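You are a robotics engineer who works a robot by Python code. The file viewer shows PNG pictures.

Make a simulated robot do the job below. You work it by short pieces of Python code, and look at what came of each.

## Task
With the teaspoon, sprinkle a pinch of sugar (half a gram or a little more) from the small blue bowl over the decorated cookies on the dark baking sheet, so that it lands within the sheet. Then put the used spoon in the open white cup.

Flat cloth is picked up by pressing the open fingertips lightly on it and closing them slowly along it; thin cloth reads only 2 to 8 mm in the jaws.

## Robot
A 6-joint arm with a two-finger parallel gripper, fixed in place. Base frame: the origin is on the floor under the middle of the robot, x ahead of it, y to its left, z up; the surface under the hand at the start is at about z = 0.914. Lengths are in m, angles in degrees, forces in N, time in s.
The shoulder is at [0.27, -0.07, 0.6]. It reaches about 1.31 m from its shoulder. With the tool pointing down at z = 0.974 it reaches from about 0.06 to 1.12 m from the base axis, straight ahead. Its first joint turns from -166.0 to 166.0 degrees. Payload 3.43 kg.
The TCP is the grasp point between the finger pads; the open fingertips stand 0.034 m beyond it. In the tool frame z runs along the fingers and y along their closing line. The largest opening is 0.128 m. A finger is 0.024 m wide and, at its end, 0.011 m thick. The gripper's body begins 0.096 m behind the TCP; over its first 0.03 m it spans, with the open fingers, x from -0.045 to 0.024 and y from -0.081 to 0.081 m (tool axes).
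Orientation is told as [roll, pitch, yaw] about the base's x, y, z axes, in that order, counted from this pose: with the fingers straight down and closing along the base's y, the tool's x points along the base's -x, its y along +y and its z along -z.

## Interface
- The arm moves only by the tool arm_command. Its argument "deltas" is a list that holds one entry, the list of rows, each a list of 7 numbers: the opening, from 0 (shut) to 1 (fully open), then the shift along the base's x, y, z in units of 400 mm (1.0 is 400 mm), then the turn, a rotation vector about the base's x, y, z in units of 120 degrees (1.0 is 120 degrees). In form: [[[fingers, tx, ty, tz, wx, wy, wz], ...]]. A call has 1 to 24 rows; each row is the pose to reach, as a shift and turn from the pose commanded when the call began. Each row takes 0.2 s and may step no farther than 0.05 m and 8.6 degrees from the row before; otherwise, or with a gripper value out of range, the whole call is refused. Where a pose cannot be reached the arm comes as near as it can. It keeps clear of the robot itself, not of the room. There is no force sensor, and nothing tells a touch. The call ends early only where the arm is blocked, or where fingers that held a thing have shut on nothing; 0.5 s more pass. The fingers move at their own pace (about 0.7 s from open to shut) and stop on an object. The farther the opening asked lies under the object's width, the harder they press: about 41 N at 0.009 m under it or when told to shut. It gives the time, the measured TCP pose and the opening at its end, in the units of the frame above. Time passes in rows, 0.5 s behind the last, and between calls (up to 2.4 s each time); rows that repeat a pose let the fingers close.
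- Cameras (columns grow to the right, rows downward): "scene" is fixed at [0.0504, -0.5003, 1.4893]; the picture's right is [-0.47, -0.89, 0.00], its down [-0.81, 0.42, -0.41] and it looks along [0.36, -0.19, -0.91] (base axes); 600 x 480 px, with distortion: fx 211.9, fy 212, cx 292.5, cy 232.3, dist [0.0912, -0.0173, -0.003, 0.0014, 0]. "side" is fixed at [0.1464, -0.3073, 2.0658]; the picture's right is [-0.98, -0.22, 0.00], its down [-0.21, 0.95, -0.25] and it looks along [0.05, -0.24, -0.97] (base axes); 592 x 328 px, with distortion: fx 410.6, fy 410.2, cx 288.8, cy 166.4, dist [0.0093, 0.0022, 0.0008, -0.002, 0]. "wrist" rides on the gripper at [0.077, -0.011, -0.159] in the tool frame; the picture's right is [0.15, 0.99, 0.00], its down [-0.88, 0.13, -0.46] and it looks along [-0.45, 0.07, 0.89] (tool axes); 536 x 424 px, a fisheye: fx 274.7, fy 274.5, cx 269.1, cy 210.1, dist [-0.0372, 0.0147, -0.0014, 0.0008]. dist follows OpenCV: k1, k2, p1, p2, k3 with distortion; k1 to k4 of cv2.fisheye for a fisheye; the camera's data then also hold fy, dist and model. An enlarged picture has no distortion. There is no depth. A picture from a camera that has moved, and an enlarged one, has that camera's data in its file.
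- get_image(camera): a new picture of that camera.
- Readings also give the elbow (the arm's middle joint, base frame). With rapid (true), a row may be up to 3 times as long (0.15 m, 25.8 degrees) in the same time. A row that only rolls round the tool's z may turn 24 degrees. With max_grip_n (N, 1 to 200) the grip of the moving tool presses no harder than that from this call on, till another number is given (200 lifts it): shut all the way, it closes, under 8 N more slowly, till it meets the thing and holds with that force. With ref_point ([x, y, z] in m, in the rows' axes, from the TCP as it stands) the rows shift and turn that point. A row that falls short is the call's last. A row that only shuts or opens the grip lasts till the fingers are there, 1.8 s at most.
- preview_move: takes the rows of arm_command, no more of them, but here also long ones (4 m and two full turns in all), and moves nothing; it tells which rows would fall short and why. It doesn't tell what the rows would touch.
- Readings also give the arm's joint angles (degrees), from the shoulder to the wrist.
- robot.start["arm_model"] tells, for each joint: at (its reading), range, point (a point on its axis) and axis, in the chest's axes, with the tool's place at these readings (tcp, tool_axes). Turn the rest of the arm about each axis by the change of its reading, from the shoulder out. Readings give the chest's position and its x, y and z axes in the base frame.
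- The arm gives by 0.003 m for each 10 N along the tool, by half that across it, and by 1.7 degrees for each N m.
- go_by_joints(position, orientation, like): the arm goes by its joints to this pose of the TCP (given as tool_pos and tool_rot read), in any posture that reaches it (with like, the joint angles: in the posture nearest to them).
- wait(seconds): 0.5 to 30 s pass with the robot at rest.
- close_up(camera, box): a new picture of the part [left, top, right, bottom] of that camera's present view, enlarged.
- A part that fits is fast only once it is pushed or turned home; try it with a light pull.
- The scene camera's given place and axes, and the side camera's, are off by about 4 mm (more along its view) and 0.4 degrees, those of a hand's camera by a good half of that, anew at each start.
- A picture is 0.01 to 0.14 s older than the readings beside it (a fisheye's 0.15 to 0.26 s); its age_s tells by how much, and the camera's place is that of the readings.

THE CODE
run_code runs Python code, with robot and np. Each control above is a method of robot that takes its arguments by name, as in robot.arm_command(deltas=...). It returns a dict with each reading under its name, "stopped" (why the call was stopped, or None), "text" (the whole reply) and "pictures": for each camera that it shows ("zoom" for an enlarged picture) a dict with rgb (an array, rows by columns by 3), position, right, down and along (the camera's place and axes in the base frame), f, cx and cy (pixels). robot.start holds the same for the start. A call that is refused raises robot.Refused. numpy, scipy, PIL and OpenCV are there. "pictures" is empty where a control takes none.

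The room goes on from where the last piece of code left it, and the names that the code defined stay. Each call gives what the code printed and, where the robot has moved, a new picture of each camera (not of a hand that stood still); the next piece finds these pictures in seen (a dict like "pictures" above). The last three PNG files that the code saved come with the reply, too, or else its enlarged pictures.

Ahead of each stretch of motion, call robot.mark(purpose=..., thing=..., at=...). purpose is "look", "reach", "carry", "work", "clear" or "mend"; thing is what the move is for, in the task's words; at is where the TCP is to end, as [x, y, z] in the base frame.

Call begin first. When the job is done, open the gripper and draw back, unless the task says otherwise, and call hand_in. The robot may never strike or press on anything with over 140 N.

Request:
begin()

```text
The code runs in /workdir/runs/start0.
clock: 0.0
tool_pos: [0.5717, -0.3264, 0.9267]
tool_rot: [0.1, 0.2, 0.0]
finger_gap: 0.1281
joint angles: [40.3, -14.1, 0.0, 107.8, 0.0, 86.3, -40.3]
elbow: [0.1971, -0.0056, 1.1631]
chest position: [0.2709, -0.0005, 0.5983]
chest axes: [[1.0, 0.0, -0.0012], [0.0, 1.0, 0.001], [0.0012, -0.001, 1.0]]
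at 0 s; pictures: scene, wrist, side
```

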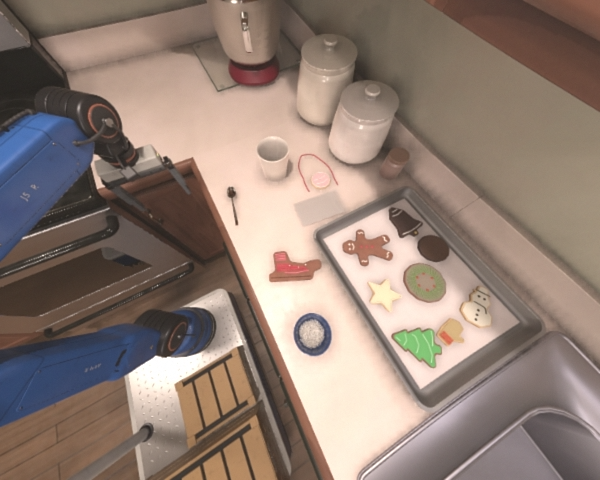

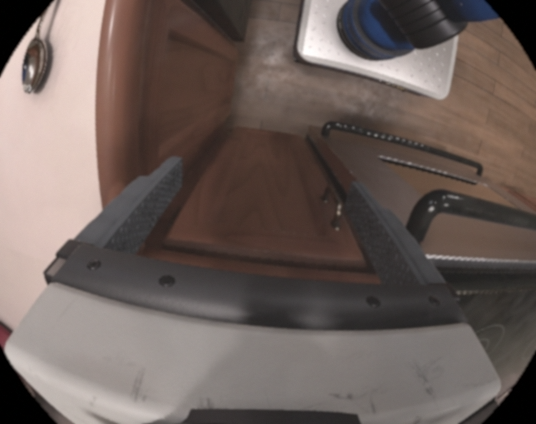

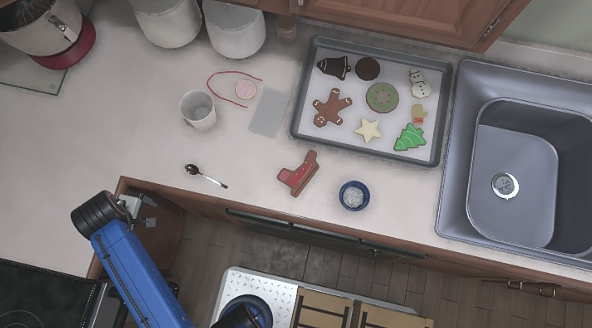

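```python
print(robot.start.keys())
print(robot.start['text'])
print(robot.start['arm_model'])
for k,v in robot.start['pictures'].items():
    print(k,{a:b for a,b in v.items() if a!='rgb'})
from PIL import Image
def zoom(cam,box,name=None):
    r=robot.close_up(camera=cam,box=box)
    p=r['pictures']['zoom']
    if name: Image.fromarray(p['rgb']).save(name)
    return p
z1=zoom('scene',[205,170,265,235],'z1.png')
z2=zoom('side',[175,150,235,200],'z2.png')
z3=zoom('scene',[280,305,345,365],'z3.png')
print({a:b for a,b in z1.items() if a!='rgb'}, z1['rgb'].shape)
```

```text
dict_keys(['stopped', 'text', 'clock', 'tool_pos', 'tool_rot', 'finger_gap', 'joint angles', 'elbow', 'chest position', 'chest axes', 'pictures', 'arm_model'])
clock: 0.0
tool_pos: [0.5717, -0.3264, 0.9267]
tool_rot: [0.1, 0.2, 0.0]
finger_gap: 0.1281
joint angles: [40.3, -14.1, 0.0, 107.8, 0.0, 86.3, -40.3]
elbow: [0.1971, -0.0056, 1.1631]
chest position: [0.2709, -0.0005, 0.5983]
chest axes: [[1.0, 0.0, -0.0012], [0.0, 1.0, 0.001], [0.0012, -0.001, 1.0]]
{'at': [40.29, -14.09, 0.0, 107.77, 0.0, 86.3, -40.29], 'range': [[-164.0, 164.0], [-84.0, 118.0], [0.0, 0.0], [2.0, 147.0], [-164.0, 164.0], [-115.0, 115.0], [-172.0, 172.0]], 'point': [[-0.0005, -0.0696, -0.1634], [-0.0007, -0.0694, 0.0016], [-0.0328, -0.0422, 0.1681], [-0.0745, -0.0069, 0.5676], [0.0465, -0.1094, 0.6026], [0.2989, -0.3234, 0.5818], [0.299, -0.3235, 0.5118]], 'axis': [[0.0012, -0.001, -1.0], [0.6467, 0.7628, 0.0], [0.0, 0.0, 0.0], [0.6467, 0.7628, 0.0], [0.7613, -0.6454, -0.0627], [0.6467, 0.7628, 0.0001], [0.0014, -0.0011, -1.0]], 'slides': [False, False, False, False, False, False, False], 'tcp': [0.2992, -0.3237, 0.3308], 'tool_axes': [[-1.0, 0.0, -0.0014], [0.0, 1.0, -0.0011], [0.0014, -0.0011, -1.0]]}
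scene {'position': array([ 0.0504, -0.5003,  1.4893]), 'right': array([-0.4652, -0.8852,  0.    ]), 'down': array([-0.8074,  0.4243, -0.41  ]), 'along': array([ 0.363 , -0.1907, -0.9121]), 'f': 211.9, 'cx': 292.5, 'cy': 232.3, 'fy': 212.0, 'dist': array([ 0.0912, -0.0173, -0.003 ,  0.0014,  0.    ]), 'model': 'radial', 'age_s': 0.111}
wrist {'position': array([ 0.4951, -0.3372,  1.0854]), 'right': array([-0.1477,  0.989 ,  0.0015]), 'down': array([0.8811, 0.1308, 0.4544]), 'along': array([ 0.4492,  0.0685, -0.8908]), 'f': 274.7, 'cx': 269.1, 'cy': 210.1, 'fy': 274.5, 'dist': array([-0.0372,  0.0147, -0.0014,  0.0008]), 'model': 'fisheye', 'age_s': 0.178}
side {'position': array([ 0.1464, -0.3073,  2.0658]), 'right': array([-0.9752, -0.2215,  0.    ]), 'down': array([-0.2147,  0.9451, -0.2462]), 'along': array([ 0.0545, -0.2401, -0.9692]), 'f': 410.6, 'cx': 288.8, 'cy': 166.4, 'fy': 410.2, 'dist': array([ 0.0093,  0.0022,  0.0008, -0.002 ,  0.    ]), 'model': 'radial', 'age_s': 0.076}
{'position': array([ 0.0504, -0.5003,  1.4893]), 'right': array([-0.4652, -0.8852,  0.    ]), 'down': array([-0.8074,  0.4243, -0.41  ]), 'along': array([ 0.363 , -0.1907, -0.9121]), 'f': 1575.6, 'cx': 722.4, 'cy': 457.9, 'age_s': 0.111} (479, 600, 3)
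at 0 s; pictures: z1.png, z2.png, z3.png
```

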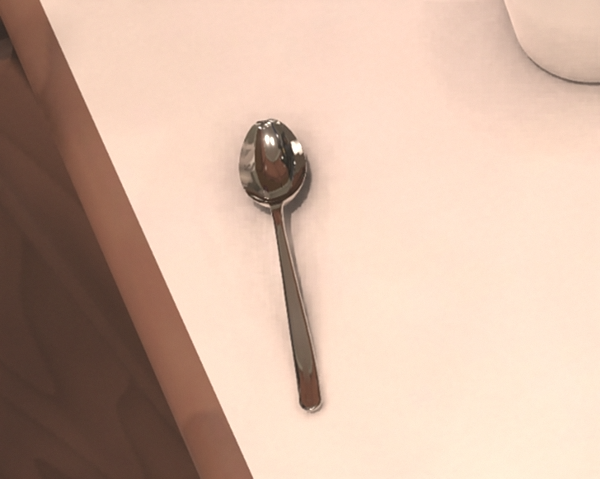

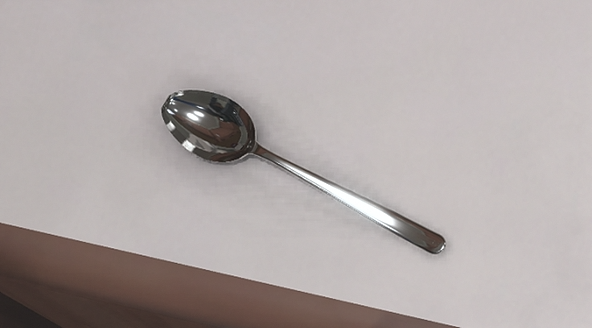

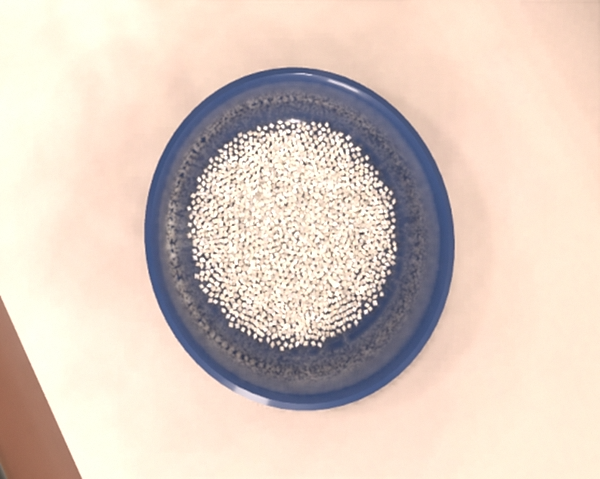

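```python
z4=zoom('side',[325,175,385,217],'z4.png')
z5=zoom('scene',[245,125,305,190],'z5.png')
z6=zoom('side',[170,83,230,135],'z6.png')
```

```text
at 0 s; pictures: z4.png, z5.png, z6.png
```

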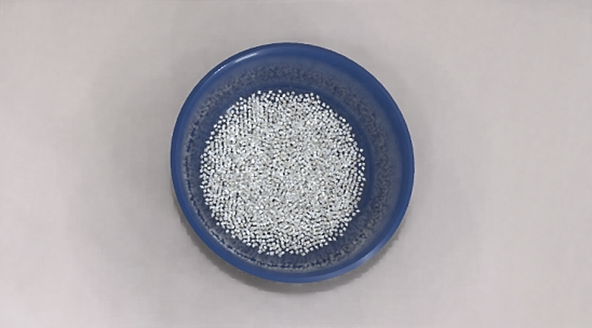

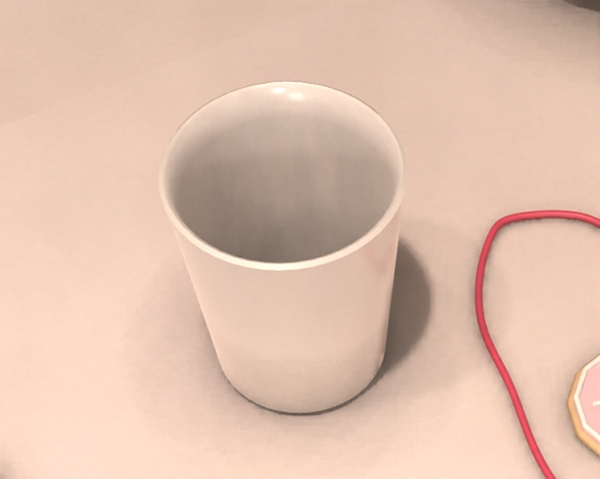

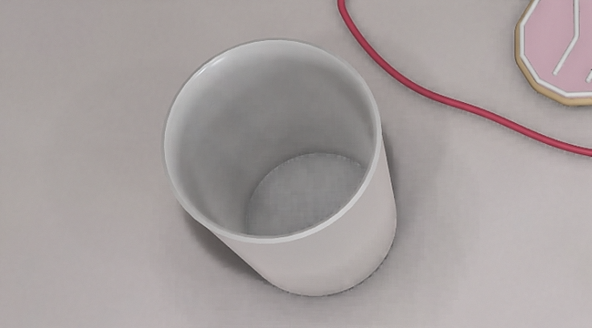

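```python
z7=zoom('wrist',[0,0,110,110],'z7.png')
z8=zoom('scene',[305,175,550,415],'z8.png')
z9=zoom('side',[275,25,465,175],'z9.png')
```

```text
at 0 s; pictures: z7.png, z8.png, z9.png
```

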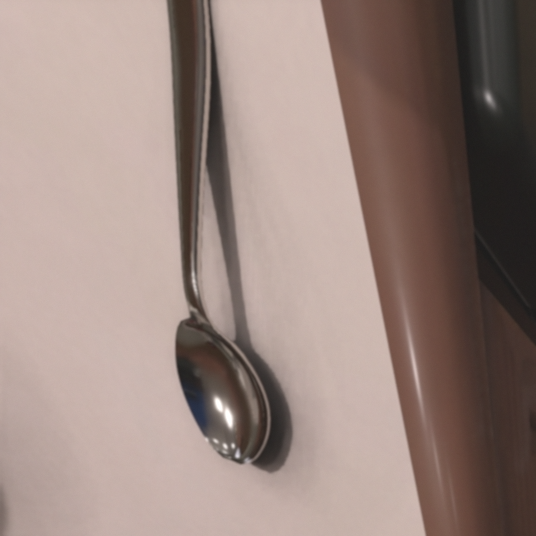

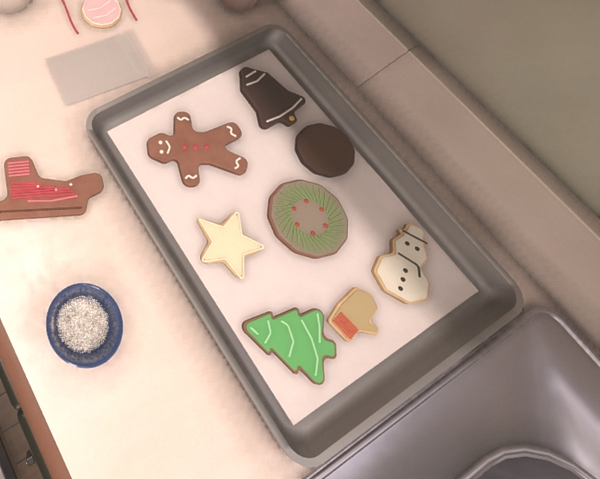

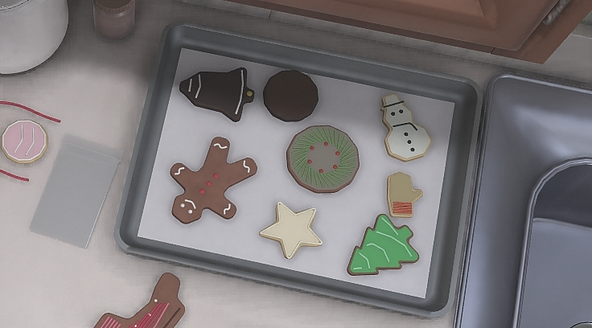

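```python
import cv2
from scipy.optimize import least_squares
from scipy.spatial.transform import Rotation as Rot
np.set_printoptions(precision=4,suppress=True)
def ray(p,u,v):
    if 'dist' in p:
        K=np.array([[p['f'],0,p['cx']],[0,p['fy'],p['cy']],[0,0,1]])
        pt=np.array([[[u,v]]],float)
        if p['model']=='fisheye': x,y=cv2.fisheye.undistortPoints(pt,K,np.array(p['dist'])).ravel()
        else: x,y=cv2.undistortPoints(pt,K,np.array(p['dist'])).ravel()
    else:
        x=(u-p['cx'])/p['f']; y=(v-p['cy'])/p['f']
    d=p['along']+x*p['right']+y*p['down']
    return np.array(p['position']), d/np.linalg.norm(d)
def onz(p,u,v,z):
    o,d=ray(p,u,v); return o+d*(z-o[2])/d[2]
def tri(*obs):
    A=np.zeros((3,3));b=np.zeros(3);rs=[]
    for p,u,v in obs:
        o,d=ray(p,u,v);M=np.eye(3)-np.outer(d,d);A+=M;b+=M@o;rs.append((M,o))
    X=np.linalg.solve(A,b)
    return X,[round(float(np.linalg.norm(M@(X-o))),4) for M,o in rs]
def proj(p,X):
    X=np.atleast_2d(X)-p['position']
    c=np.stack([X@p['right'],X@p['down'],X@p['along']],1)
    if 'dist' in p:
        K=np.array([[p['f'],0,p['cx']],[0,p['fy'],p['cy']],[0,0,1]])
        if p['model']=='fisheye': uv,_=cv2.fisheye.projectPoints(c[None],np.zeros(3),np.zeros(3),K,np.array(p['dist']))
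        else: uv,_=cv2.projectPoints(c,np.zeros(3),np.zeros(3),K,np.array(p['dist']))
        return uv.reshape(-1,2)
    return np.stack([p['cx']+p['f']*c[:,0]/c[:,2],p['cy']+p['f']*c[:,1]/c[:,2]],1)
print('tip',tri((z1,266,120),(z2,168,97),(z7,243,462)), tri((z1,266,120),(z2,168,97)))
print('neck',tri((z1,277,205),(z2,255,148),(z7,196,318)),tri((z1,277,205),(z2,255,148)))
print('end',tri((z1,312,411),(z2,445,247)))
for z in (0.914,0.92):
  print(z,onz(z1,266,120,z),onz(z2,168,97,z),onz(z7,243,462,z))
  print(z,onz(z1,312,411,z),onz(z2,445,247,z))
print('sheet paper corners')
for a,b in [((107,130),(137,236)),((269,50),(181,48)),((478,292),(455,103)),((293,425),(426,298))]:
    print(tri((z8,*a),(z9,*b)))
print('bag',tri((z8,66,104),(z9,86,249)),tri((z8,46,60),(z9,30,229)))
print('wreath',tri((z8,309,216),(z9,323,157)))
```

```text
tip (array([ 0.502 , -0.5218,  0.9289]), [0.0056, 0.0072, 0.0033]) (array([ 0.4908, -0.5204,  0.9508]), [0.0038, 0.0038])
neck (array([ 0.4579, -0.5097,  0.9335]), [0.0042, 0.0054, 0.0021]) (array([ 0.4486, -0.5081,  0.9512]), [0.0026, 0.0026])
end (array([ 0.36  , -0.486 ,  0.9437]), [0.0025, 0.0025])
0.914 [ 0.5187 -0.5179  0.914 ] [ 0.5036 -0.5312  0.914 ] [ 0.5029 -0.5339  0.914 ]
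0.914 [ 0.3753 -0.4829  0.914 ] [ 0.3669 -0.493   0.914 ]
0.92 [ 0.5138 -0.5178  0.92  ] [ 0.5018 -0.53    0.92  ] [ 0.5026 -0.527   0.92  ]
0.92 [ 0.3719 -0.4831  0.92  ] [ 0.3658 -0.4921  0.92  ]
sheet paper corners
(array([ 0.2063, -0.678 ,  0.9628]), [0.0033, 0.0033])
(array([ 0.2121, -0.9771,  0.9254]), [0.0056, 0.0056])
(array([-0.195 , -1.0188,  0.8668]), [0.0033, 0.0033])
(array([-0.2082, -0.7231,  0.8278]), [0.0043, 0.0043])
bag (array([ 0.2675, -0.6501,  0.9543]), [0.0021, 0.0021]) (array([ 0.3468, -0.6623,  0.9452]), [0.0032, 0.0032])
wreath (array([-0.013 , -0.8701,  0.9041]), [0.0057, 0.0057])
at 0 s; pictures: none, as the robot has not moved
```

```python
g1=zoom('scene',[85,130,205,235],'g1.png')
g2=zoom('side',[95,180,175,240],'g2.png')
g3=zoom('wrist',[60,130,220,280],'g3.png')
```

```text
at 0 s; pictures: g1.png, g2.png, g3.png
```

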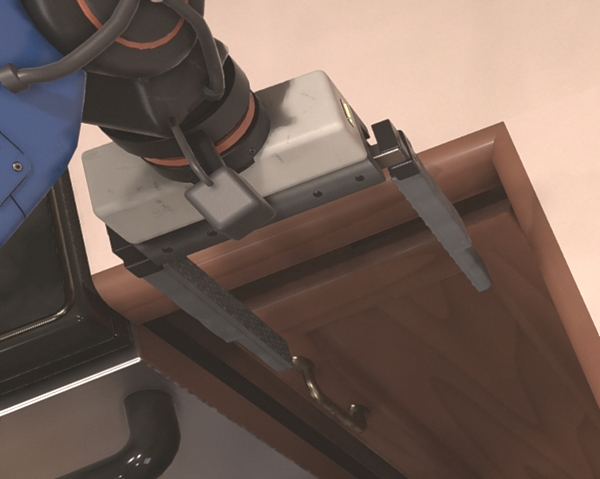

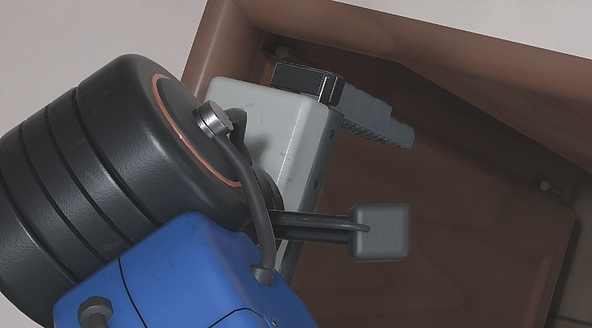

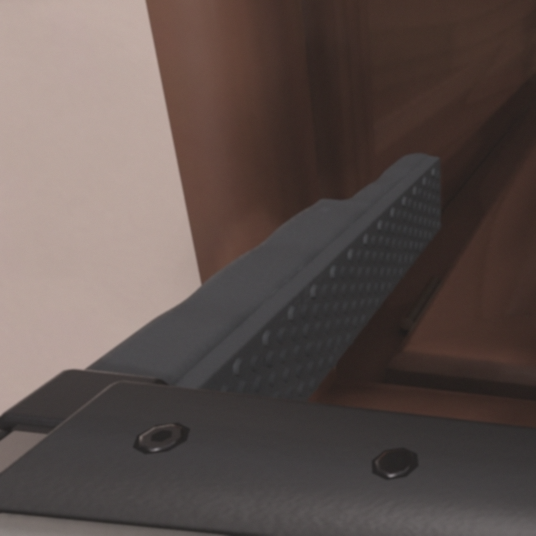

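```python
R0=np.diag([-1.,1,-1])
def Rtool(rpy): return Rot.from_euler('xyz',rpy,degrees=True).as_matrix()@R0
def rpy_of(R): return Rot.from_matrix(R@R0).as_euler('xyz',degrees=True)
P=np.array(robot.start['tool_pos']);R=Rtool(robot.start['tool_rot'])
tips=np.array([[sx*0.012,sy*0.064,0.034] for sy in(-1,1) for sx in (1,-1)])
W=P+tips@R.T
def draw(p,X,name,col=(255,0,0),r=2):
    im=np.ascontiguousarray(p['rgb']).copy()
    for u,v in proj(p,X):
        if abs(u)<5000 and abs(v)<5000: cv2.circle(im,(int(round(u)),int(round(v))),r,col,-1)
    Image.fromarray(im).save(name)
h1=zoom('wrist',[140,135,220,215]);h2=zoom('wrist',[315,160,395,240]);h3=zoom('scene',[135,175,205,235])
draw(h1,W,'a.png');draw(h2,W,'b.png');draw(h3,W,'c.png')
print(proj(h1,W),proj(h2,W),proj(h3,W),proj(g2,W))
```

```text
[[ 326.607   194.9654]
 [ 325.8006  366.6312]
 [1294.5671  333.3458]
 [1245.2518  491.2765]] [[-776.6527   27.2954]
 [-777.4906  205.6418]
 [ 228.9768  171.0611]
 [ 177.7423  335.1379]] [[451.8812 163.2443]
 [434.994  120.2704]
 [136.5368 289.594 ]
 [123.0525 243.4881]] [[401.3825 157.961 ]
 [357.7426 147.9305]
 [326.2301 400.5837]
 [281.5064 389.9901]]
at 0 s; pictures: a.png, b.png, c.png
```

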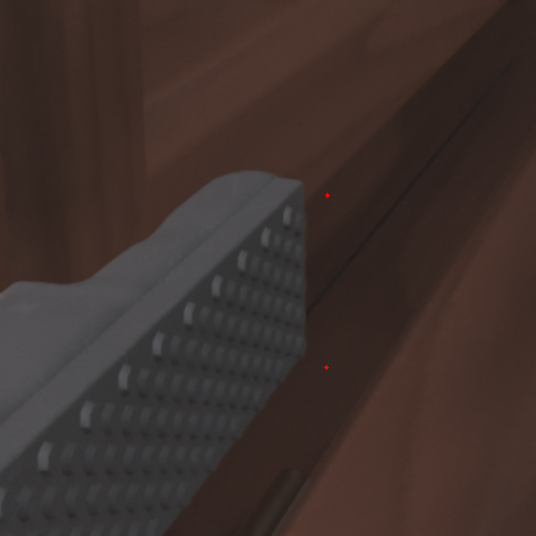

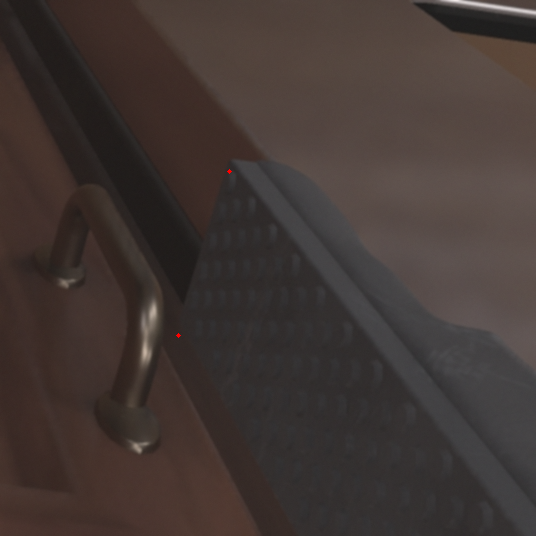

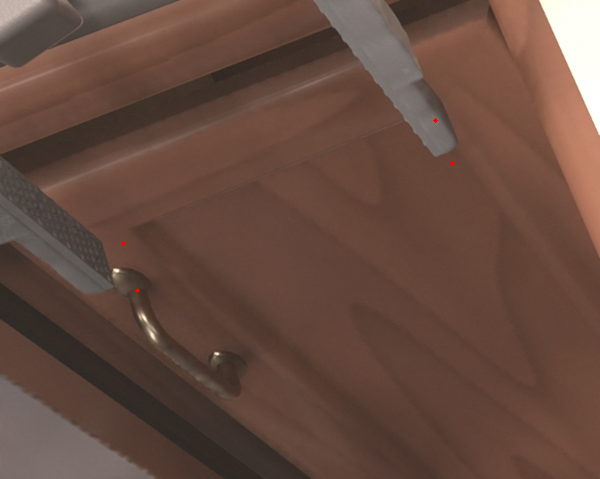

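```python
k1=zoom('scene',[285,145,350,230],'a.png')
k2=zoom('side',[200,65,300,142],'b.png')
k3=zoom('side',[115,170,175,204],'c.png')
```

```text
at 0 s; pictures: a.png, b.png, c.png
```

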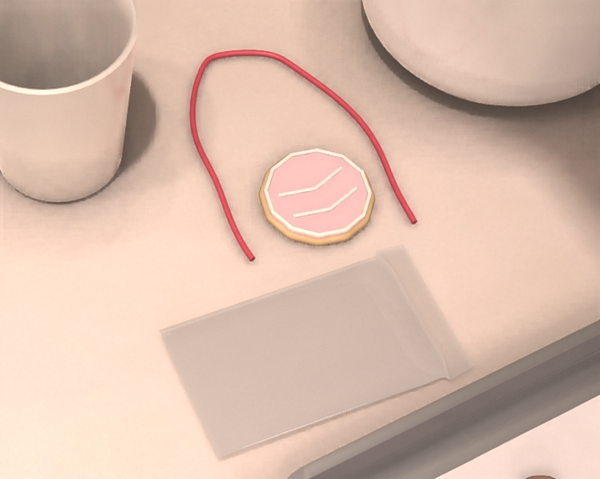

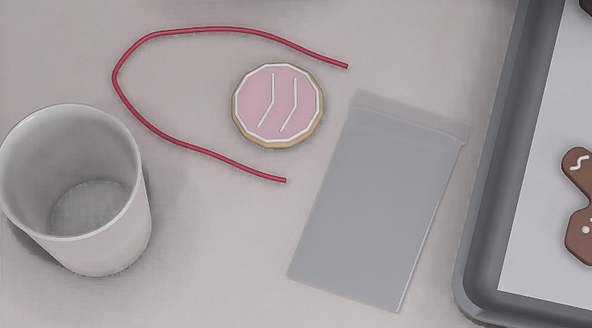

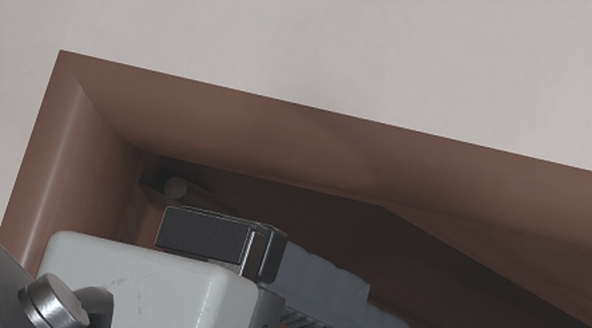

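```python
k4=zoom('scene',[262,238,328,295],'a.png')
k5=zoom('side',[262,147,335,200],'b.png')
```

```text
at 0 s; pictures: a.png, b.png
```

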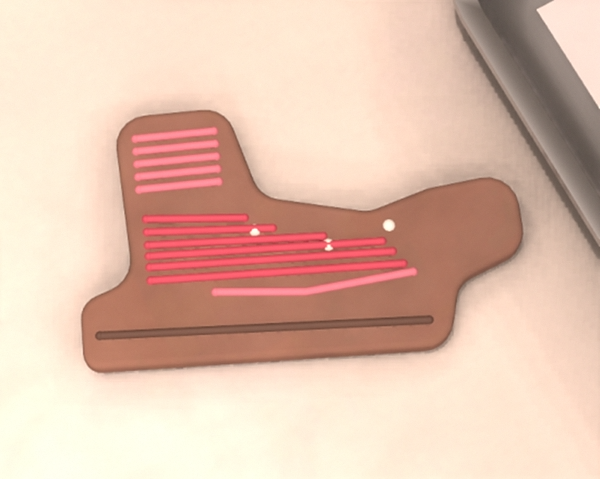

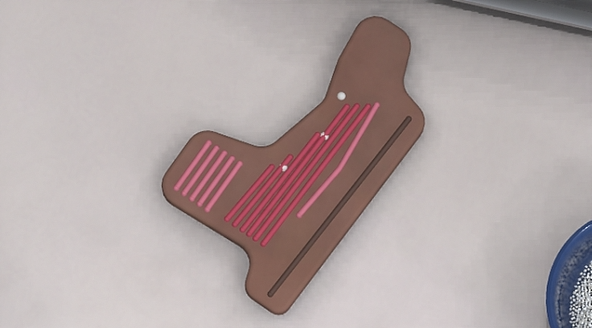

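```python
k6=zoom('scene',[400,255,500,335],'a.png')
k7=zoom('side',[355,65,445,117],'b.png')
```

```text
at 0 s; pictures: a.png, b.png
```

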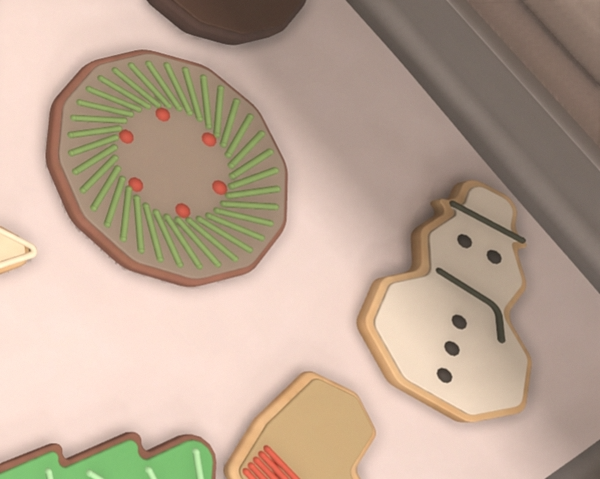

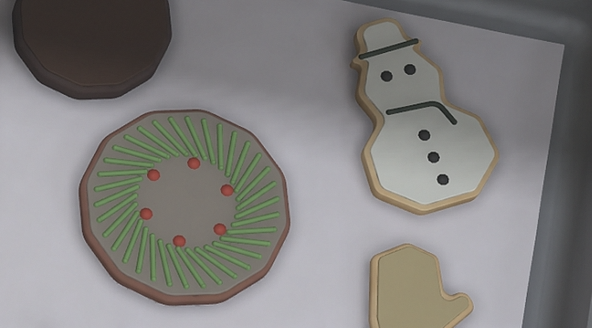

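```python
for p in (z1,z3,z5,z8,g1,h3,k1,k4,k6): p['cam']='scene'
for p in (z2,z4,z6,z9,g2,k2,k3,k5,k7): p['cam']='side'
for p in (z7,g3,h1,h2): p['cam']='wrist'
def zoom(cam,box,name=None):
    r=robot.close_up(camera=cam,box=[float(b) for b in box])
    p=r['pictures']['zoom'];p['cam']=cam
    if name: Image.fromarray(p['rgb']).save(name)
    return p
CAMS=['scene','side','wrist']
def corr(p,c=None):
    c=(CAL if c is None else c)[p['cam']]
    A=np.stack([p['right'],p['down'],p['along']],1)
    q=dict(p);q['position']=p['position']+A@c[:3]
    B=A@Rot.from_rotvec(c[3:]).as_matrix()
    q['right'],q['down'],q['along']=B.T
    return q
# features: (obs, z prior, sigma)
F=[([(k1,252,260),(k2,286,181)],0.916,0.001),
([(k1,414,222),(k2,348,66)],0.916,0.001),
([(k1,160,330),(k2,287,276)],0.915,0.001),
([(k1,219,459),(k2,398,313)],0.915,0.001),
([(g1,503,121),(k3,60,49)],0.914,0.0005),
([(k4,389,225),(k5,341,96)],0.923,0.003),
([(k4,99,336),(k5,271,294)],0.922,0.003),
([(k6,465,241),(k7,386,76)],0.926,0.003),
([(k6,444,376),(k7,443,179)],0.926,0.003),
([(k6,163,115),(k7,153,175)],0.926,0.003),
([(k6,183,211),(k7,220,229)],0.926,0.003),
([(z8,107,130),(z9,137,236)],0.917,0.002),
([(z8,269,50),(z9,181,48)],0.917,0.002),
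([(z8,478,292),(z9,455,103)],0.917,0.002),
([(z8,293,425),(z9,426,298)],0.917,0.002),
([(z1,266,120),(z2,168,97),(z7,243,462)],0.924,0.01),
([(z1,277,205),(z2,255,148),(z7,196,318)],0.924,0.01),
([(z1,312,411),(z2,445,247)],0.917,0.003)]
def fing(i,e): 
    t=tips[i].copy(); t[1]+=np.sign(t[1])*e; return P+R@t
FO=[(h1,0,304,181),(h1,1,304,353),(h2,2,231,161),(h3,0,436,156),(h3,2,114,285),(g2,0,411,149)]
def unpack(x): return {c:x[6*i:6*i+6] for i,c in enumerate(CAMS)}
def res(x):
    c=unpack(x);e=x[18];dz=x[19];X=x[20:].reshape(-1,3);r=[]
    for k in CAMS:
        s=0.55 if k=='wrist' else 1
        r+=list(c[k][:3]/(s*np.array([.003,.003,.005])))+list(c[k][3:]/(s*np.radians(.3)))
    r+=[(e-0.001)/0.0007,dz/0.001]
    for (obs,z,s),Xi in zip(F,X):
        r.append((Xi[2]-z-dz)/s)
        for p,u,v in obs: r+=list((proj(corr(p,c),Xi)[0]-[u,v])/(3 if p['cam']=='wrist' else 1.3))
    for p,i,u,v in FO: r+=list((proj(corr(p,c),fing(i,e))[0]-[u,v])/2.5)
    return np.array(r)
x0=np.concatenate([np.zeros(20)]+[onz(*o[0],z) for o,z,s in F])
s=least_squares(res,x0,x_scale=0.001)
CAL=unpack(s.x);print(CAL,s.x[18:20],s.cost);print(s.x[20:].reshape(-1,3));print(np.round(s.fun,1))
```

```text
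{'scene': array([ 0.0026, -0.0007,  0.0012, -0.004 ,  0.0046,  0.0009]), 'side': array([-0.0006,  0.001 , -0.0003, -0.0018, -0.0035, -0.0028]), 'wrist': array([ 0.0013,  0.0011,  0.0013, -0.0012,  0.0002, -0.0002])} [ 0.0011 -0.    ] 13.597218594008949
[[ 0.3758 -0.7379  0.9159]
 [ 0.3548 -0.833   0.916 ]
 [ 0.3588 -0.6703  0.9153]
 [ 0.2762 -0.6613  0.9149]
 [ 0.6802 -0.4549  0.9139]
 [ 0.1695 -0.6089  0.9221]
 [ 0.1808 -0.5102  0.9223]
 [-0.0932 -0.9427  0.9264]
 [-0.1279 -0.8962  0.925 ]
 [ 0.0069 -0.8672  0.9262]
 [-0.0287 -0.847   0.926 ]
 [ 0.2142 -0.6929  0.9172]
 [ 0.2137 -0.9823  0.9168]
 [-0.1775 -0.9831  0.9167]
 [-0.1773 -0.6932  0.9168]
 [ 0.505  -0.5232  0.9229]
 [ 0.4596 -0.5105  0.9278]
 [ 0.37   -0.4878  0.9155]]
[ 0.9 -0.2  0.2 -0.8  0.9  0.2 -0.2  0.3 -0.1 -0.4 -0.7 -0.5  0.8  0.7
  0.5 -0.4  0.1 -0.1  0.2 -0.  -0.1 -0.1 -0.1  0.2 -0.   0.1  0.3  0.2
 -0.4  0.1  0.4  0.   1.1 -0.9 -0.8 -0.1 -0.3 -0.   0.2 -0.3 -0.1 -0.1
 -0.2  0.1  0.  -0.3 -0.3  0.1  0.2 -0.5  0.1 -0.   0.2 -0.2 -0.2  0.2
 -0.2 -0.   0.2 -0.1 -0.3  0.3 -0.2 -0.1  0.4  0.1 -0.3 -0.1  0.4 -0.2
  0.  -0.  -0.   0.  -0.   0.1  0.   0.6 -0.4 -0.3 -0.1 -0.3 -0.3  0.4
 -0.1 -0.1  0.3 -0.2 -0.1  0.4 -0.1  0.6  0.2 -0.8  0.3 -0.1  1.5  0.2
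 -1.   1.7 -1.3  0.6  0.4 -0.8 -0.6  0.7 -1.   1.2 -0.8 -0.5  0.2 -0.6
  0.4  0.6  0.  -0.1  0.2  0.5 -0.1 -0.2  0.1  0.1 -0.4  0.3  0.3 -0.6]
at 0 s; pictures: none, as the robot has not moved
```

```python
def circ_on(p,pts,z):
    X=np.array([onz(corr(p),u,v,z) for u,v in pts])[:,:2]
    s=least_squares(lambda a:np.linalg.norm(X-a[:2],axis=1)-a[2],[*X.mean(0),.04],loss='soft_l1',f_scale=0.0003)
    return s.x,np.std(s.fun)
def bluecont(p):
    im=p['rgb'].astype(int);m=((im[...,2]-im[...,0])>15).astype(np.uint8)
    m=cv2.morphologyEx(m,cv2.MORPH_CLOSE,np.ones((5,5)))
    c=max(cv2.findContours(m,cv2.RETR_EXTERNAL,cv2.CHAIN_APPROX_NONE)[0],key=cv2.contourArea)
    return cv2.convexHull(c)[:,0,:]
c3,c4=bluecont(z3),bluecont(z4)
for z in (0.94,0.95,0.955,0.96,0.97): print(z,circ_on(z3,c3,z),circ_on(z4,c4,z))
def sugcont(p,c,th):
    m=np.zeros(p['rgb'].shape[:2],np.uint8);cv2.fillPoly(m,[c],1);m=cv2.erode(m,np.ones((35,35)))
    g=((p['rgb'][...,0]>th)&(m>0)).astype(np.uint8)
    return cv2.convexHull(cv2.findNonZero(g))[:,0,:]
s3,s4=sugcont(z3,c3,190),sugcont(z4,c4,150)
for z in (0.917,0.92,0.925,0.93,0.935): print(z,circ_on(z3,s3,z),circ_on(z4,s4,z))
cup5=[(160,183),(283,81),(405,175),(280,270),(195,112),(370,108),(185,235),(370,238)]
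cup6=[(163,147),(277,38),(382,130),(265,244),(195,72),(350,66),(190,213),(345,212)]
for z in (1.0,1.01,1.02,1.03): print(z,circ_on(z5,cup5,z),circ_on(z6,cup6,z))
print(circ_on(z5,[(225,375),(255,403),(300,414),(345,403),(380,370)],0.915),circ_on(z6,[(275,285),(315,296),(360,283),(390,250),(397,215)],0.915))
b1=zoom('scene',[292,312,334,357],'a.png');b2=zoom('side',[336,178,372,214],'b.png')
print(b1['f'],b2['f'])
```

```text
0.94 (array([ 0.0174, -0.54  ,  0.0435]), np.float64(4.9848856174073385e-05)) (array([ 0.0169, -0.5411,  0.0435]), np.float64(3.445272210716039e-05))
0.95 (array([ 0.018 , -0.5393,  0.0427]), np.float64(4.8939310249813674e-05)) (array([ 0.0181, -0.539 ,  0.0431]), np.float64(3.414671286180834e-05))
0.955 (array([ 0.0183, -0.539 ,  0.0423]), np.float64(4.848455327703444e-05)) (array([ 0.0187, -0.538 ,  0.0429]), np.float64(3.3993708336170085e-05))
0.96 (array([ 0.0186, -0.5386,  0.0419]), np.float64(4.802981154567016e-05)) (array([ 0.0192, -0.5369,  0.0427]), np.float64(3.38407037624626e-05))
0.97 (array([ 0.0192, -0.538 ,  0.0411]), np.float64(4.712035502688567e-05)) (array([ 0.0204, -0.5348,  0.0423]), np.float64(3.353469462166797e-05))
0.917 (array([ 0.0174, -0.5398,  0.0308]), np.float64(0.0016379753895223652)) (array([ 0.0168, -0.5413,  0.0303]), np.float64(0.00043545585875335343))
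0.92 (array([ 0.0176, -0.5396,  0.0306]), np.float64(0.0016293793888264086)) (array([ 0.0171, -0.5407,  0.0302]), np.float64(0.00043430062898865157))
0.925 (array([ 0.0178, -0.5393,  0.0304]), np.float64(0.0016150527197740857)) (array([ 0.0177, -0.5396,  0.0301]), np.float64(0.00043237528430412823))
0.93 (array([ 0.0181, -0.539 ,  0.0301]), np.float64(0.0016007251290336758)) (array([ 0.0183, -0.5386,  0.03  ]), np.float64(0.00043044983159613664))
0.935 (array([ 0.0184, -0.5386,  0.0298]), np.float64(0.001586396044330463)) (array([ 0.0188, -0.5376,  0.0299]), np.float64(0.0004285245110701716))
1.0 (array([ 0.5108, -0.6811,  0.049 ]), np.float64(0.00037948589608578185)) (array([ 0.5002, -0.6809,  0.0484]), np.float64(0.00029151106346238795))
1.01 (array([ 0.5014, -0.6775,  0.048 ]), np.float64(0.00037170618563341865)) (array([ 0.4969, -0.6773,  0.0479]), np.float64(0.00028875962398661756))
1.02 (array([ 0.492 , -0.6738,  0.047 ]), np.float64(0.0003639269900359422)) (array([ 0.4936, -0.6738,  0.0475]), np.float64(0.00028600878029085225))
1.03 (array([ 0.4825, -0.6702,  0.046 ]), np.float64(0.0003561483118383302)) (array([ 0.4903, -0.6703,  0.047 ]), np.float64(0.00028325836298884747))
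(array([ 0.4958, -0.676 ,  0.0371]), np.float64(9.984773405526958e-05)) (array([ 0.495 , -0.6756,  0.0368]), np.float64(2.248870835160383e-05))
2352.1 3740.5
at 0 s; pictures: a.png, b.png
```

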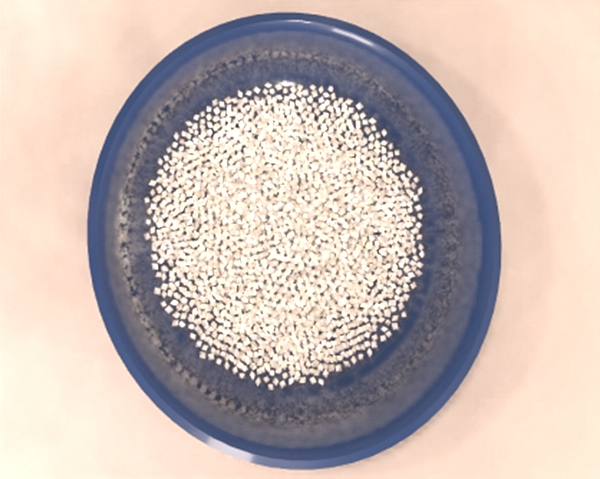

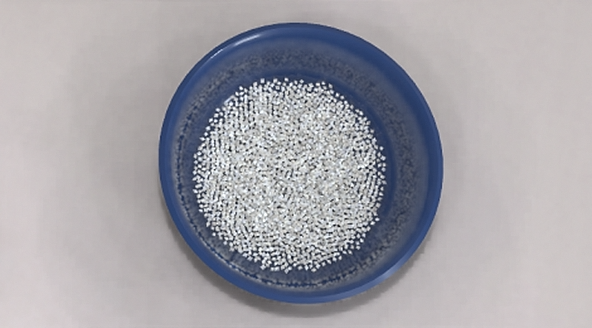

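```python
w1=zoom('wrist',[5,28,75,98],'a.png')
w2=zoom('side',[181,159,231,192],'b.png')
w3=zoom('scene',[216,182,250,228],'c.png')
AM=robot.start['arm_model']
Cp=np.array(robot.start['chest position']);Ca=np.array(robot.start['chest axes']).T
def fk(q):
    T=np.eye(4);pts=[]
    for i in range(7):
        a=np.array(AM['axis'][i]);p=np.array(AM['point'][i])
        pts.append(Cp+Ca@(T[:3,:3]@p+T[:3,3]))
        if np.linalg.norm(a)<.5: continue
        Ri=Rot.from_rotvec(a/np.linalg.norm(a)*np.radians(q[i]-AM['at'][i])).as_matrix()
        Ti=np.eye(4);Ti[:3,:3]=Ri;Ti[:3,3]=p-Ri@p;T=T@Ti
    return Cp+Ca@(T[:3,:3]@AM['tcp']+T[:3,3]),Ca@T[:3,:3]@np.array(AM['tool_axes']).T,np.array(pts)
def ik(p,Rm,q0):
    def f(q):
        a,b,_=fk(q);return np.r_[a-p,0.3*Rot.from_matrix(b@Rm.T).as_rotvec(),q[2]*1e-3]
    return least_squares(f,q0).x
print(fk(robot.start['joint angles']))
def Rhand(yaw,tilt):
    # tool +x along spoon direction yaw; tilt>0 : fingers point forward
    s=np.array([np.cos(np.radians(yaw)),np.sin(np.radians(yaw)),0]);t=np.radians(tilt);Z=np.array([0,0,1.])
    x=np.cos(t)*s+np.sin(t)*Z;z=np.sin(t)*s-np.cos(t)*Z
    return np.stack([x,np.cross(z,x),z],1)
for nm,p,yaw,t in [('pick',[0.39,-0.493,0.95],-14.7,25),('scoop',[-0.05,-0.52,1.03],-14.7,-25),('level',[-0.1,-0.51,1.0],-14.7,30),('spr',[-0.1,-0.8,1.02],-14.7,25),('cup',[0.5,-0.675,1.04],-14.7,-43)]:
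    q=ik(np.array(p),Rhand(yaw,t),[100,0,0,100,0,80,100]);print(nm,q,fk(q)[2][[3,5]])
```

```text
(array([ 0.5703, -0.3245,  0.9282]), array([[-1.    , -0.    , -0.0001],
       [ 0.    ,  1.    ,  0.0001],
       [ 0.0001,  0.0001, -1.    ]]), array([[ 0.2702, -0.0699,  0.4348],
       [ 0.2702, -0.0699,  0.5998],
       [ 0.2383, -0.0428,  0.7664],
       [ 0.197 , -0.0079,  1.166 ],
       [ 0.318 , -0.1105,  1.2007],
       [ 0.5704, -0.3245,  1.1792],
       [ 0.5704, -0.3245,  1.1092]]))
pick [ 87.5242 -13.81    -0.     107.7717  24.267   79.2082 104.0073] [[ 0.2662  0.0231  1.1664]
 [ 0.2874 -0.4661  1.1775]]
scoop [114.5283  -0.286   -0.      85.5429 -24.6116  90.1675  79.1008] [[ 0.2527 -0.1081  1.1725]
 [ 0.0526 -0.5469  1.2575]]
level [140.2987  11.0284  -0.      76.6852  25.4606 108.9808  59.2281] [[ 0.1521 -0.168   1.1531]
 [-0.2214 -0.4781  1.2174]]
spr [123.9452  48.0993   0.       9.7276  29.9462 126.6742  88.016 ] [[ 0.0155 -0.4482  0.9487]
 [-0.2016 -0.7709  1.2463]]
cup [ 58.6322  25.4254   0.      54.9135 -36.5397 127.3604 120.6218] [[ 0.4192 -0.3144  1.0976]
 [ 0.6656 -0.7184  1.2236]]
at 0 s; pictures: a.png, b.png, c.png
```

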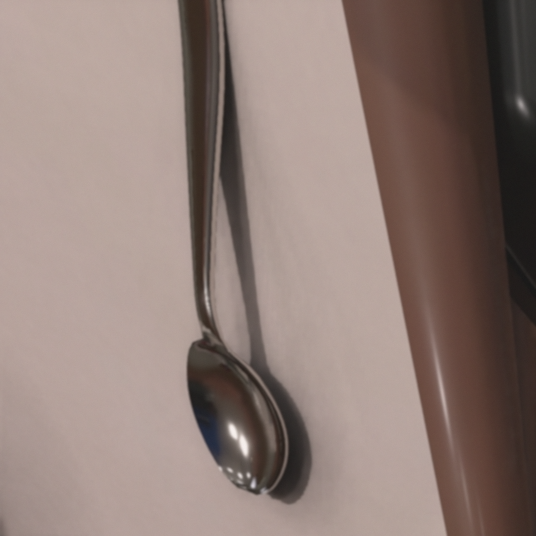

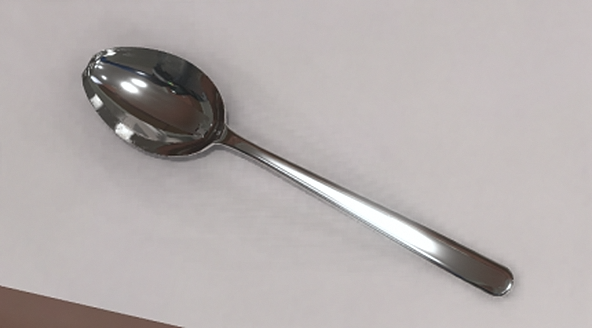

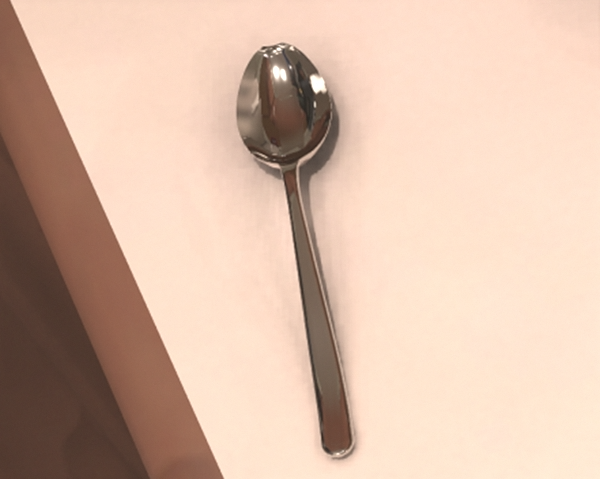

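```python
E0=np.array([0.370,-0.4878,0.914]);
for z in (0.922,): print(onz(corr(w2),90,57,z),onz(corr(w3),275,43,z))
print(onz(corr(w2),228,137,0.925),onz(corr(w3),289,168,0.925))
print(onz(corr(w2),511,288,0.916),onz(corr(w3),339,458,0.916))
print('width',np.linalg.norm(onz(corr(w2),505,267,0.916)-onz(corr(w2),490,294,0.916)),np.linalg.norm(onz(corr(w2),185,58,0.922)-onz(corr(w2),137,148,0.922)))
yaw0=-14.7;s0=np.array([np.cos(np.radians(yaw0)),np.sin(np.radians(yaw0)),0]);n0=np.array([-s0[1],s0[0],0])
def onplane(p,u,v,X0,n):
    o,d=ray(p,u,v);return o+d*((X0-o)@n)/(d@n)
for u,v in [(198,0),(200,60),(201,120),(202,200),(203,270),(204,310),(209,342),(258,492)]:
    X=onplane(corr(w1),u,v,E0,n0)-E0;print(u,v,round(X@s0,4),round(X[2],4))
def show(nm,tip,yaw,pitch,t=25):
    Rm=Rhand(yaw,t-pitch)
    loc=Rhand(0,t).T@np.array([0.115,0,0.007])+[-0.012,0,0.034]
    q=ik(np.array(tip)-Rm@loc,Rm,[100,0,0,100,0,80,100]);print(nm,yaw,pitch,np.round(q),fk(q)[2][[3,5]].round(2).tolist())
for yaw in (-15,-40,-60,-75):
    show('scoop',[0.01,-0.54,0.92],yaw,55);show('level',[0.018+.02*np.cos(np.radians(yaw)),-0.54+.02*np.sin(np.radians(yaw)),0.97],yaw,0)
    show('spr',[0.1,-0.78,0.97],yaw,0);show('spr',[0.1,-0.78,0.96],yaw,45);show('spr2',[0.0,-0.85,0.96],yaw,45)
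for yaw in (-15,10,30,60,90): show('cup',[0.495-.02*np.cos(np.radians(yaw))*-1,-0.675+.02*np.sin(np.radians(yaw)),0.925],yaw,68);show('cuph',[0.495,-0.675,1.03],yaw,55)
```

```text
[ 0.5057 -0.5244  0.922 ] [ 0.5069 -0.523   0.922 ]
[ 0.4594 -0.51    0.925 ] [ 0.4603 -0.5102  0.925 ]
[ 0.3705 -0.4871  0.916 ] [ 0.3691 -0.4873  0.916 ]
width 0.00883437118401194 0.02939082056101708
198 0 0.0188 0.0031
200 60 0.0299 0.0047
201 120 0.0419 0.0068
202 200 0.0594 0.0097
203 270 0.0762 0.0126
204 310 0.0864 0.0142
209 342 0.0945 0.0145
258 492 0.1386 0.0077
scoop -15 55 [110.  -0.   0.  87. -30.  91.  83.] [[0.26, -0.11, 1.17], [0.09, -0.56, 1.25]]
level -15 0 [137.   8.  -0.  79.  22. 105.  61.] [[0.18, -0.16, 1.16], [-0.18, -0.49, 1.23]]
spr -15 0 [121.  25.  -0.  55.  25. 106.  80.] [[0.12, -0.32, 1.1], [-0.12, -0.72, 1.23]]
spr -15 45 [102.  25.  -0.  46. -21. 109.  86.] [[0.21, -0.35, 1.1], [0.12, -0.79, 1.3]]
spr2 -15 45 [107.  45.  -0.  10. -24. 120.  74.] [[0.14, -0.49, 0.97], [0.03, -0.84, 1.29]]
scoop -40 55 [111.   3.  -0.  83. -29. 103. 105.] [[0.24, -0.14, 1.17], [0.07, -0.59, 1.25]]
level -40 0 [140.  -0.  -0.  89.  25.  95.  81.] [[0.24, -0.1, 1.17], [-0.14, -0.41, 1.23]]
spr -40 0 [121.  14.  -0.  72.  25.  90. 100.] [[0.18, -0.22, 1.15], [-0.07, -0.64, 1.23]]
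spr -40 45 [102.  27.  -0.  43. -20. 118. 110.] [[0.21, -0.36, 1.09], [0.12, -0.79, 1.3]]
spr2 -40 45 [107.  45.  -0.  10. -25. 128.  97.] [[0.14, -0.49, 0.97], [0.03, -0.84, 1.29]]
scoop -60 55 [112.   6.  -0.  79. -25. 112. 122.] [[0.23, -0.16, 1.17], [0.05, -0.61, 1.25]]
level -60 0 [140.  -7.   0.  96.  25.  87.  99.] [[0.29, -0.05, 1.17], [-0.08, -0.36, 1.23]]
spr -60 0 [119.   6.  -0.  82.  22.  79. 120.] [[0.22, -0.16, 1.16], [-0.01, -0.59, 1.23]]
spr -60 45 [102.  28.   0.  41. -16. 125. 130.] [[0.2, -0.37, 1.09], [0.11, -0.8, 1.3]]
spr2 -60 45 [108.  45.  -0.  10. -22. 134. 118.] [[0.14, -0.49, 0.97], [0.02, -0.84, 1.29]]
scoop -75 55 [114.   7.   0.  78. -21. 118. 135.] [[0.22, -0.18, 1.16], [0.03, -0.62, 1.25]]
level -75 0 [138. -12.  -0. 101.  22.  80. 115.] [[0.33, -0.02, 1.17], [-0.03, -0.34, 1.23]]
spr -75 0 [115.   1.  -0.  88.  17.  72. 138.] [[0.25, -0.12, 1.17], [0.04, -0.56, 1.23]]
spr -75 45 [103.  28.   0.  40. -12. 128. 146.] [[0.2, -0.37, 1.08], [0.11, -0.8, 1.3]]
spr2 -75 45 [108.  45.  -0.  10. -17. 138. 135.] [[0.13, -0.49, 0.97], [0.02, -0.84, 1.29]]
cup -15 68 [ 59.  26.   0.  54. -37. 128. 120.] [[0.42, -0.32, 1.1], [0.66, -0.72, 1.23]]
cuph -15 55 [ 64.  25.  -0.  38. -31. 133. 112.] [[0.39, -0.32, 1.1], [0.57, -0.7, 1.36]]
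cup 10 68 [ 55.  18.   0.  66. -42. 111. 104.] [[0.39, -0.25, 1.13], [0.67, -0.64, 1.23]]
cuph 10 55 [ 63.  20.   0.  46. -33. 119.  92.] [[0.38, -0.28, 1.12], [0.57, -0.66, 1.36]]
cup 30 68 [ 54.  11.  -0.  75. -43.  97.  92.] [[0.36, -0.2, 1.15], [0.65, -0.59, 1.23]]
cuph 30 55 [ 62.  16.   0.  52. -32. 108.  77.] [[0.36, -0.25, 1.14], [0.57, -0.63, 1.36]]
cup 60 68 [ 56.   2.   0.  86. -40.  74.  70.] [[0.31, -0.12, 1.17], [0.58, -0.52, 1.23]]
cuph 60 55 [ 64.  11.  -0.  59. -25.  92.  52.] [[0.34, -0.21, 1.15], [0.54, -0.6, 1.36]]
cup 90 68 [ 62.  -4.   0.  93. -23.  54.  35.] [[0.27, -0.07, 1.17], [0.5, -0.5, 1.23]]
cuph 90 55 [ 67.   8.   0.  63. -12.  81.  22.] [[0.32, -0.18, 1.16], [0.5, -0.59, 1.36]]
at 0 s; pictures: none, as the robot has not moved
```

```python
ST={'p':np.array(robot.start['tool_pos']),'R':Rtool(robot.start['tool_rot']),'q':robot.start['joint angles']}
def rows_of(poses):
    out=[];prev=np.zeros(3)
    for g,p,Rm in poses:
        w=Rot.from_matrix(Rm@ST['R'].T).as_rotvec(degrees=True);n=np.linalg.norm(w)
        if n>1e-6:
            w2=w*(n-360)/n
            if np.linalg.norm(w2-prev)<np.linalg.norm(w-prev): w=w2
        prev=w
        out.append([float(g),*map(float,(p-ST['p'])/0.4),*map(float,w/120)])
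    return [out]
def go(poses,**kw):
    r=robot.arm_command(deltas=rows_of(poses),**kw)
    ST['p'],ST['R']=np.array(poses[-1][1]),poses[-1][2]
    ST['mp'],ST['mR'],ST['q']=np.array(r['tool_pos']),Rtool(r['tool_rot']),r['joint angles']
    print(r['text']);print('stopped',r['stopped'],'err',ST['mp']-ST['p'],Rot.from_matrix(ST['mR']@ST['R'].T).as_rotvec(degrees=True))
    return r
def ss(u): u=np.clip(u,0,1);return u*u*(3-2*u)
T0=20
Rg=Rhand(yaw0,T0);corner=np.array([-0.012,0,0.034])
Pg=np.array([0.3698,-0.4872,0.915])+0.030*s0-Rg@corner
Ppre=Pg-0.05*Rg[:,2]
poses=[];N=24
for i in range(1,N+1):
    u=i/N
    p=ST['p']+(Ppre-ST['p'])*ss((u-0.06)/0.9)
    p[2]=ST['p'][2]+(1.02-ST['p'][2])*ss(u/0.4)+(Ppre[2]-1.02)*ss((u-0.6)/0.4)
    poses.append((1+(0.27-1)*ss(u/0.7),p,Rhand(180+(yaw0-180)*ss(u),T0*ss((u-0.4)/0.6))))
print(Pg,Ppre)
print(robot.preview_move(deltas=rows_of(poses))['text'])
q=ST['q']
for g,p,Rm in poses[::3]: q=ik(p,Rm,q);print(p,np.round(q))
```

```text
[ 0.3985 -0.4947  0.9511] [ 0.3819 -0.4904  0.998 ]
every row is in reach
[ 0.5717 -0.3264  0.9295] [ 40. -14.   0. 107.  -0.  86. -39.]
[ 0.5643 -0.3328  0.9618] [ 42. -14.  -0. 104.  -0.  90. -27.]
[ 0.5405 -0.3534  1.0032] [ 46. -14.   0.  99.  -0.  95.  -6.]
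[ 0.5059 -0.3832  1.02  ] [ 53. -13.   0.  96.   0.  97.  20.]
[ 0.4668 -0.417   1.02  ] [ 62. -12.  -0.  95.   2.  99.  48.]
[ 0.4293 -0.4495  1.0184] [ 72. -10.  -0.  94.   8.  99.  73.]
[ 0.3994 -0.4753  1.0097] [ 81. -11.   0.  96.  14.  94.  93.]
[ 0.3832 -0.4893  1.0005] [ 85. -12.  -0. 100.  18.  88. 106.]
at 0 s; pictures: scene, wrist, side
```

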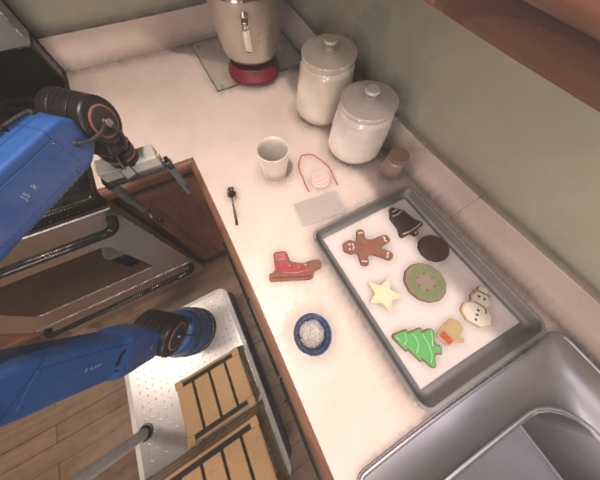

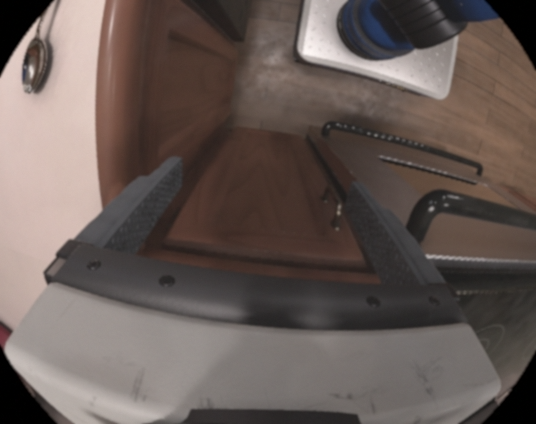

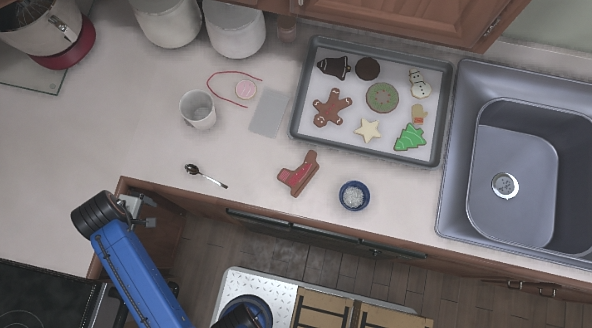

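```python
robot.mark(purpose='reach',thing='teaspoon',at=Pg.tolist())
r=go(poses,rapid=True)
p1=zoom('wrist',[190,20,350,230],'a.png')
p2=zoom('scene',[195,160,265,235],'b.png')
p3=zoom('side',[170,150,250,200],'c.png')
```

```text
clock: 5.9
tool_pos: [0.3791, -0.4886, 1.0013]
tool_rot: [-0.3, 19.8, 165.4]
finger_gap: 0.0352
joint angles: [86.4, -13.1, 0.0, 100.1, 19.0, 87.0, 108.2]
elbow: [0.2663, 0.0142, 1.1675]
joints allow a turn about the tool's z of: [60.0, -280.0]
chest position: [0.2709, -0.0006, 0.5983]
chest axes: [[1.0, 0.0, -0.0011], [0.0, 1.0, 0.0011], [0.0011, -0.0011, 1.0]]
stopped None err [-0.0028  0.0018  0.0033] [0.3235 0.1222 0.2021]
at 6 s; pictures: scene, wrist, side, a.png, b.png, c.png
```

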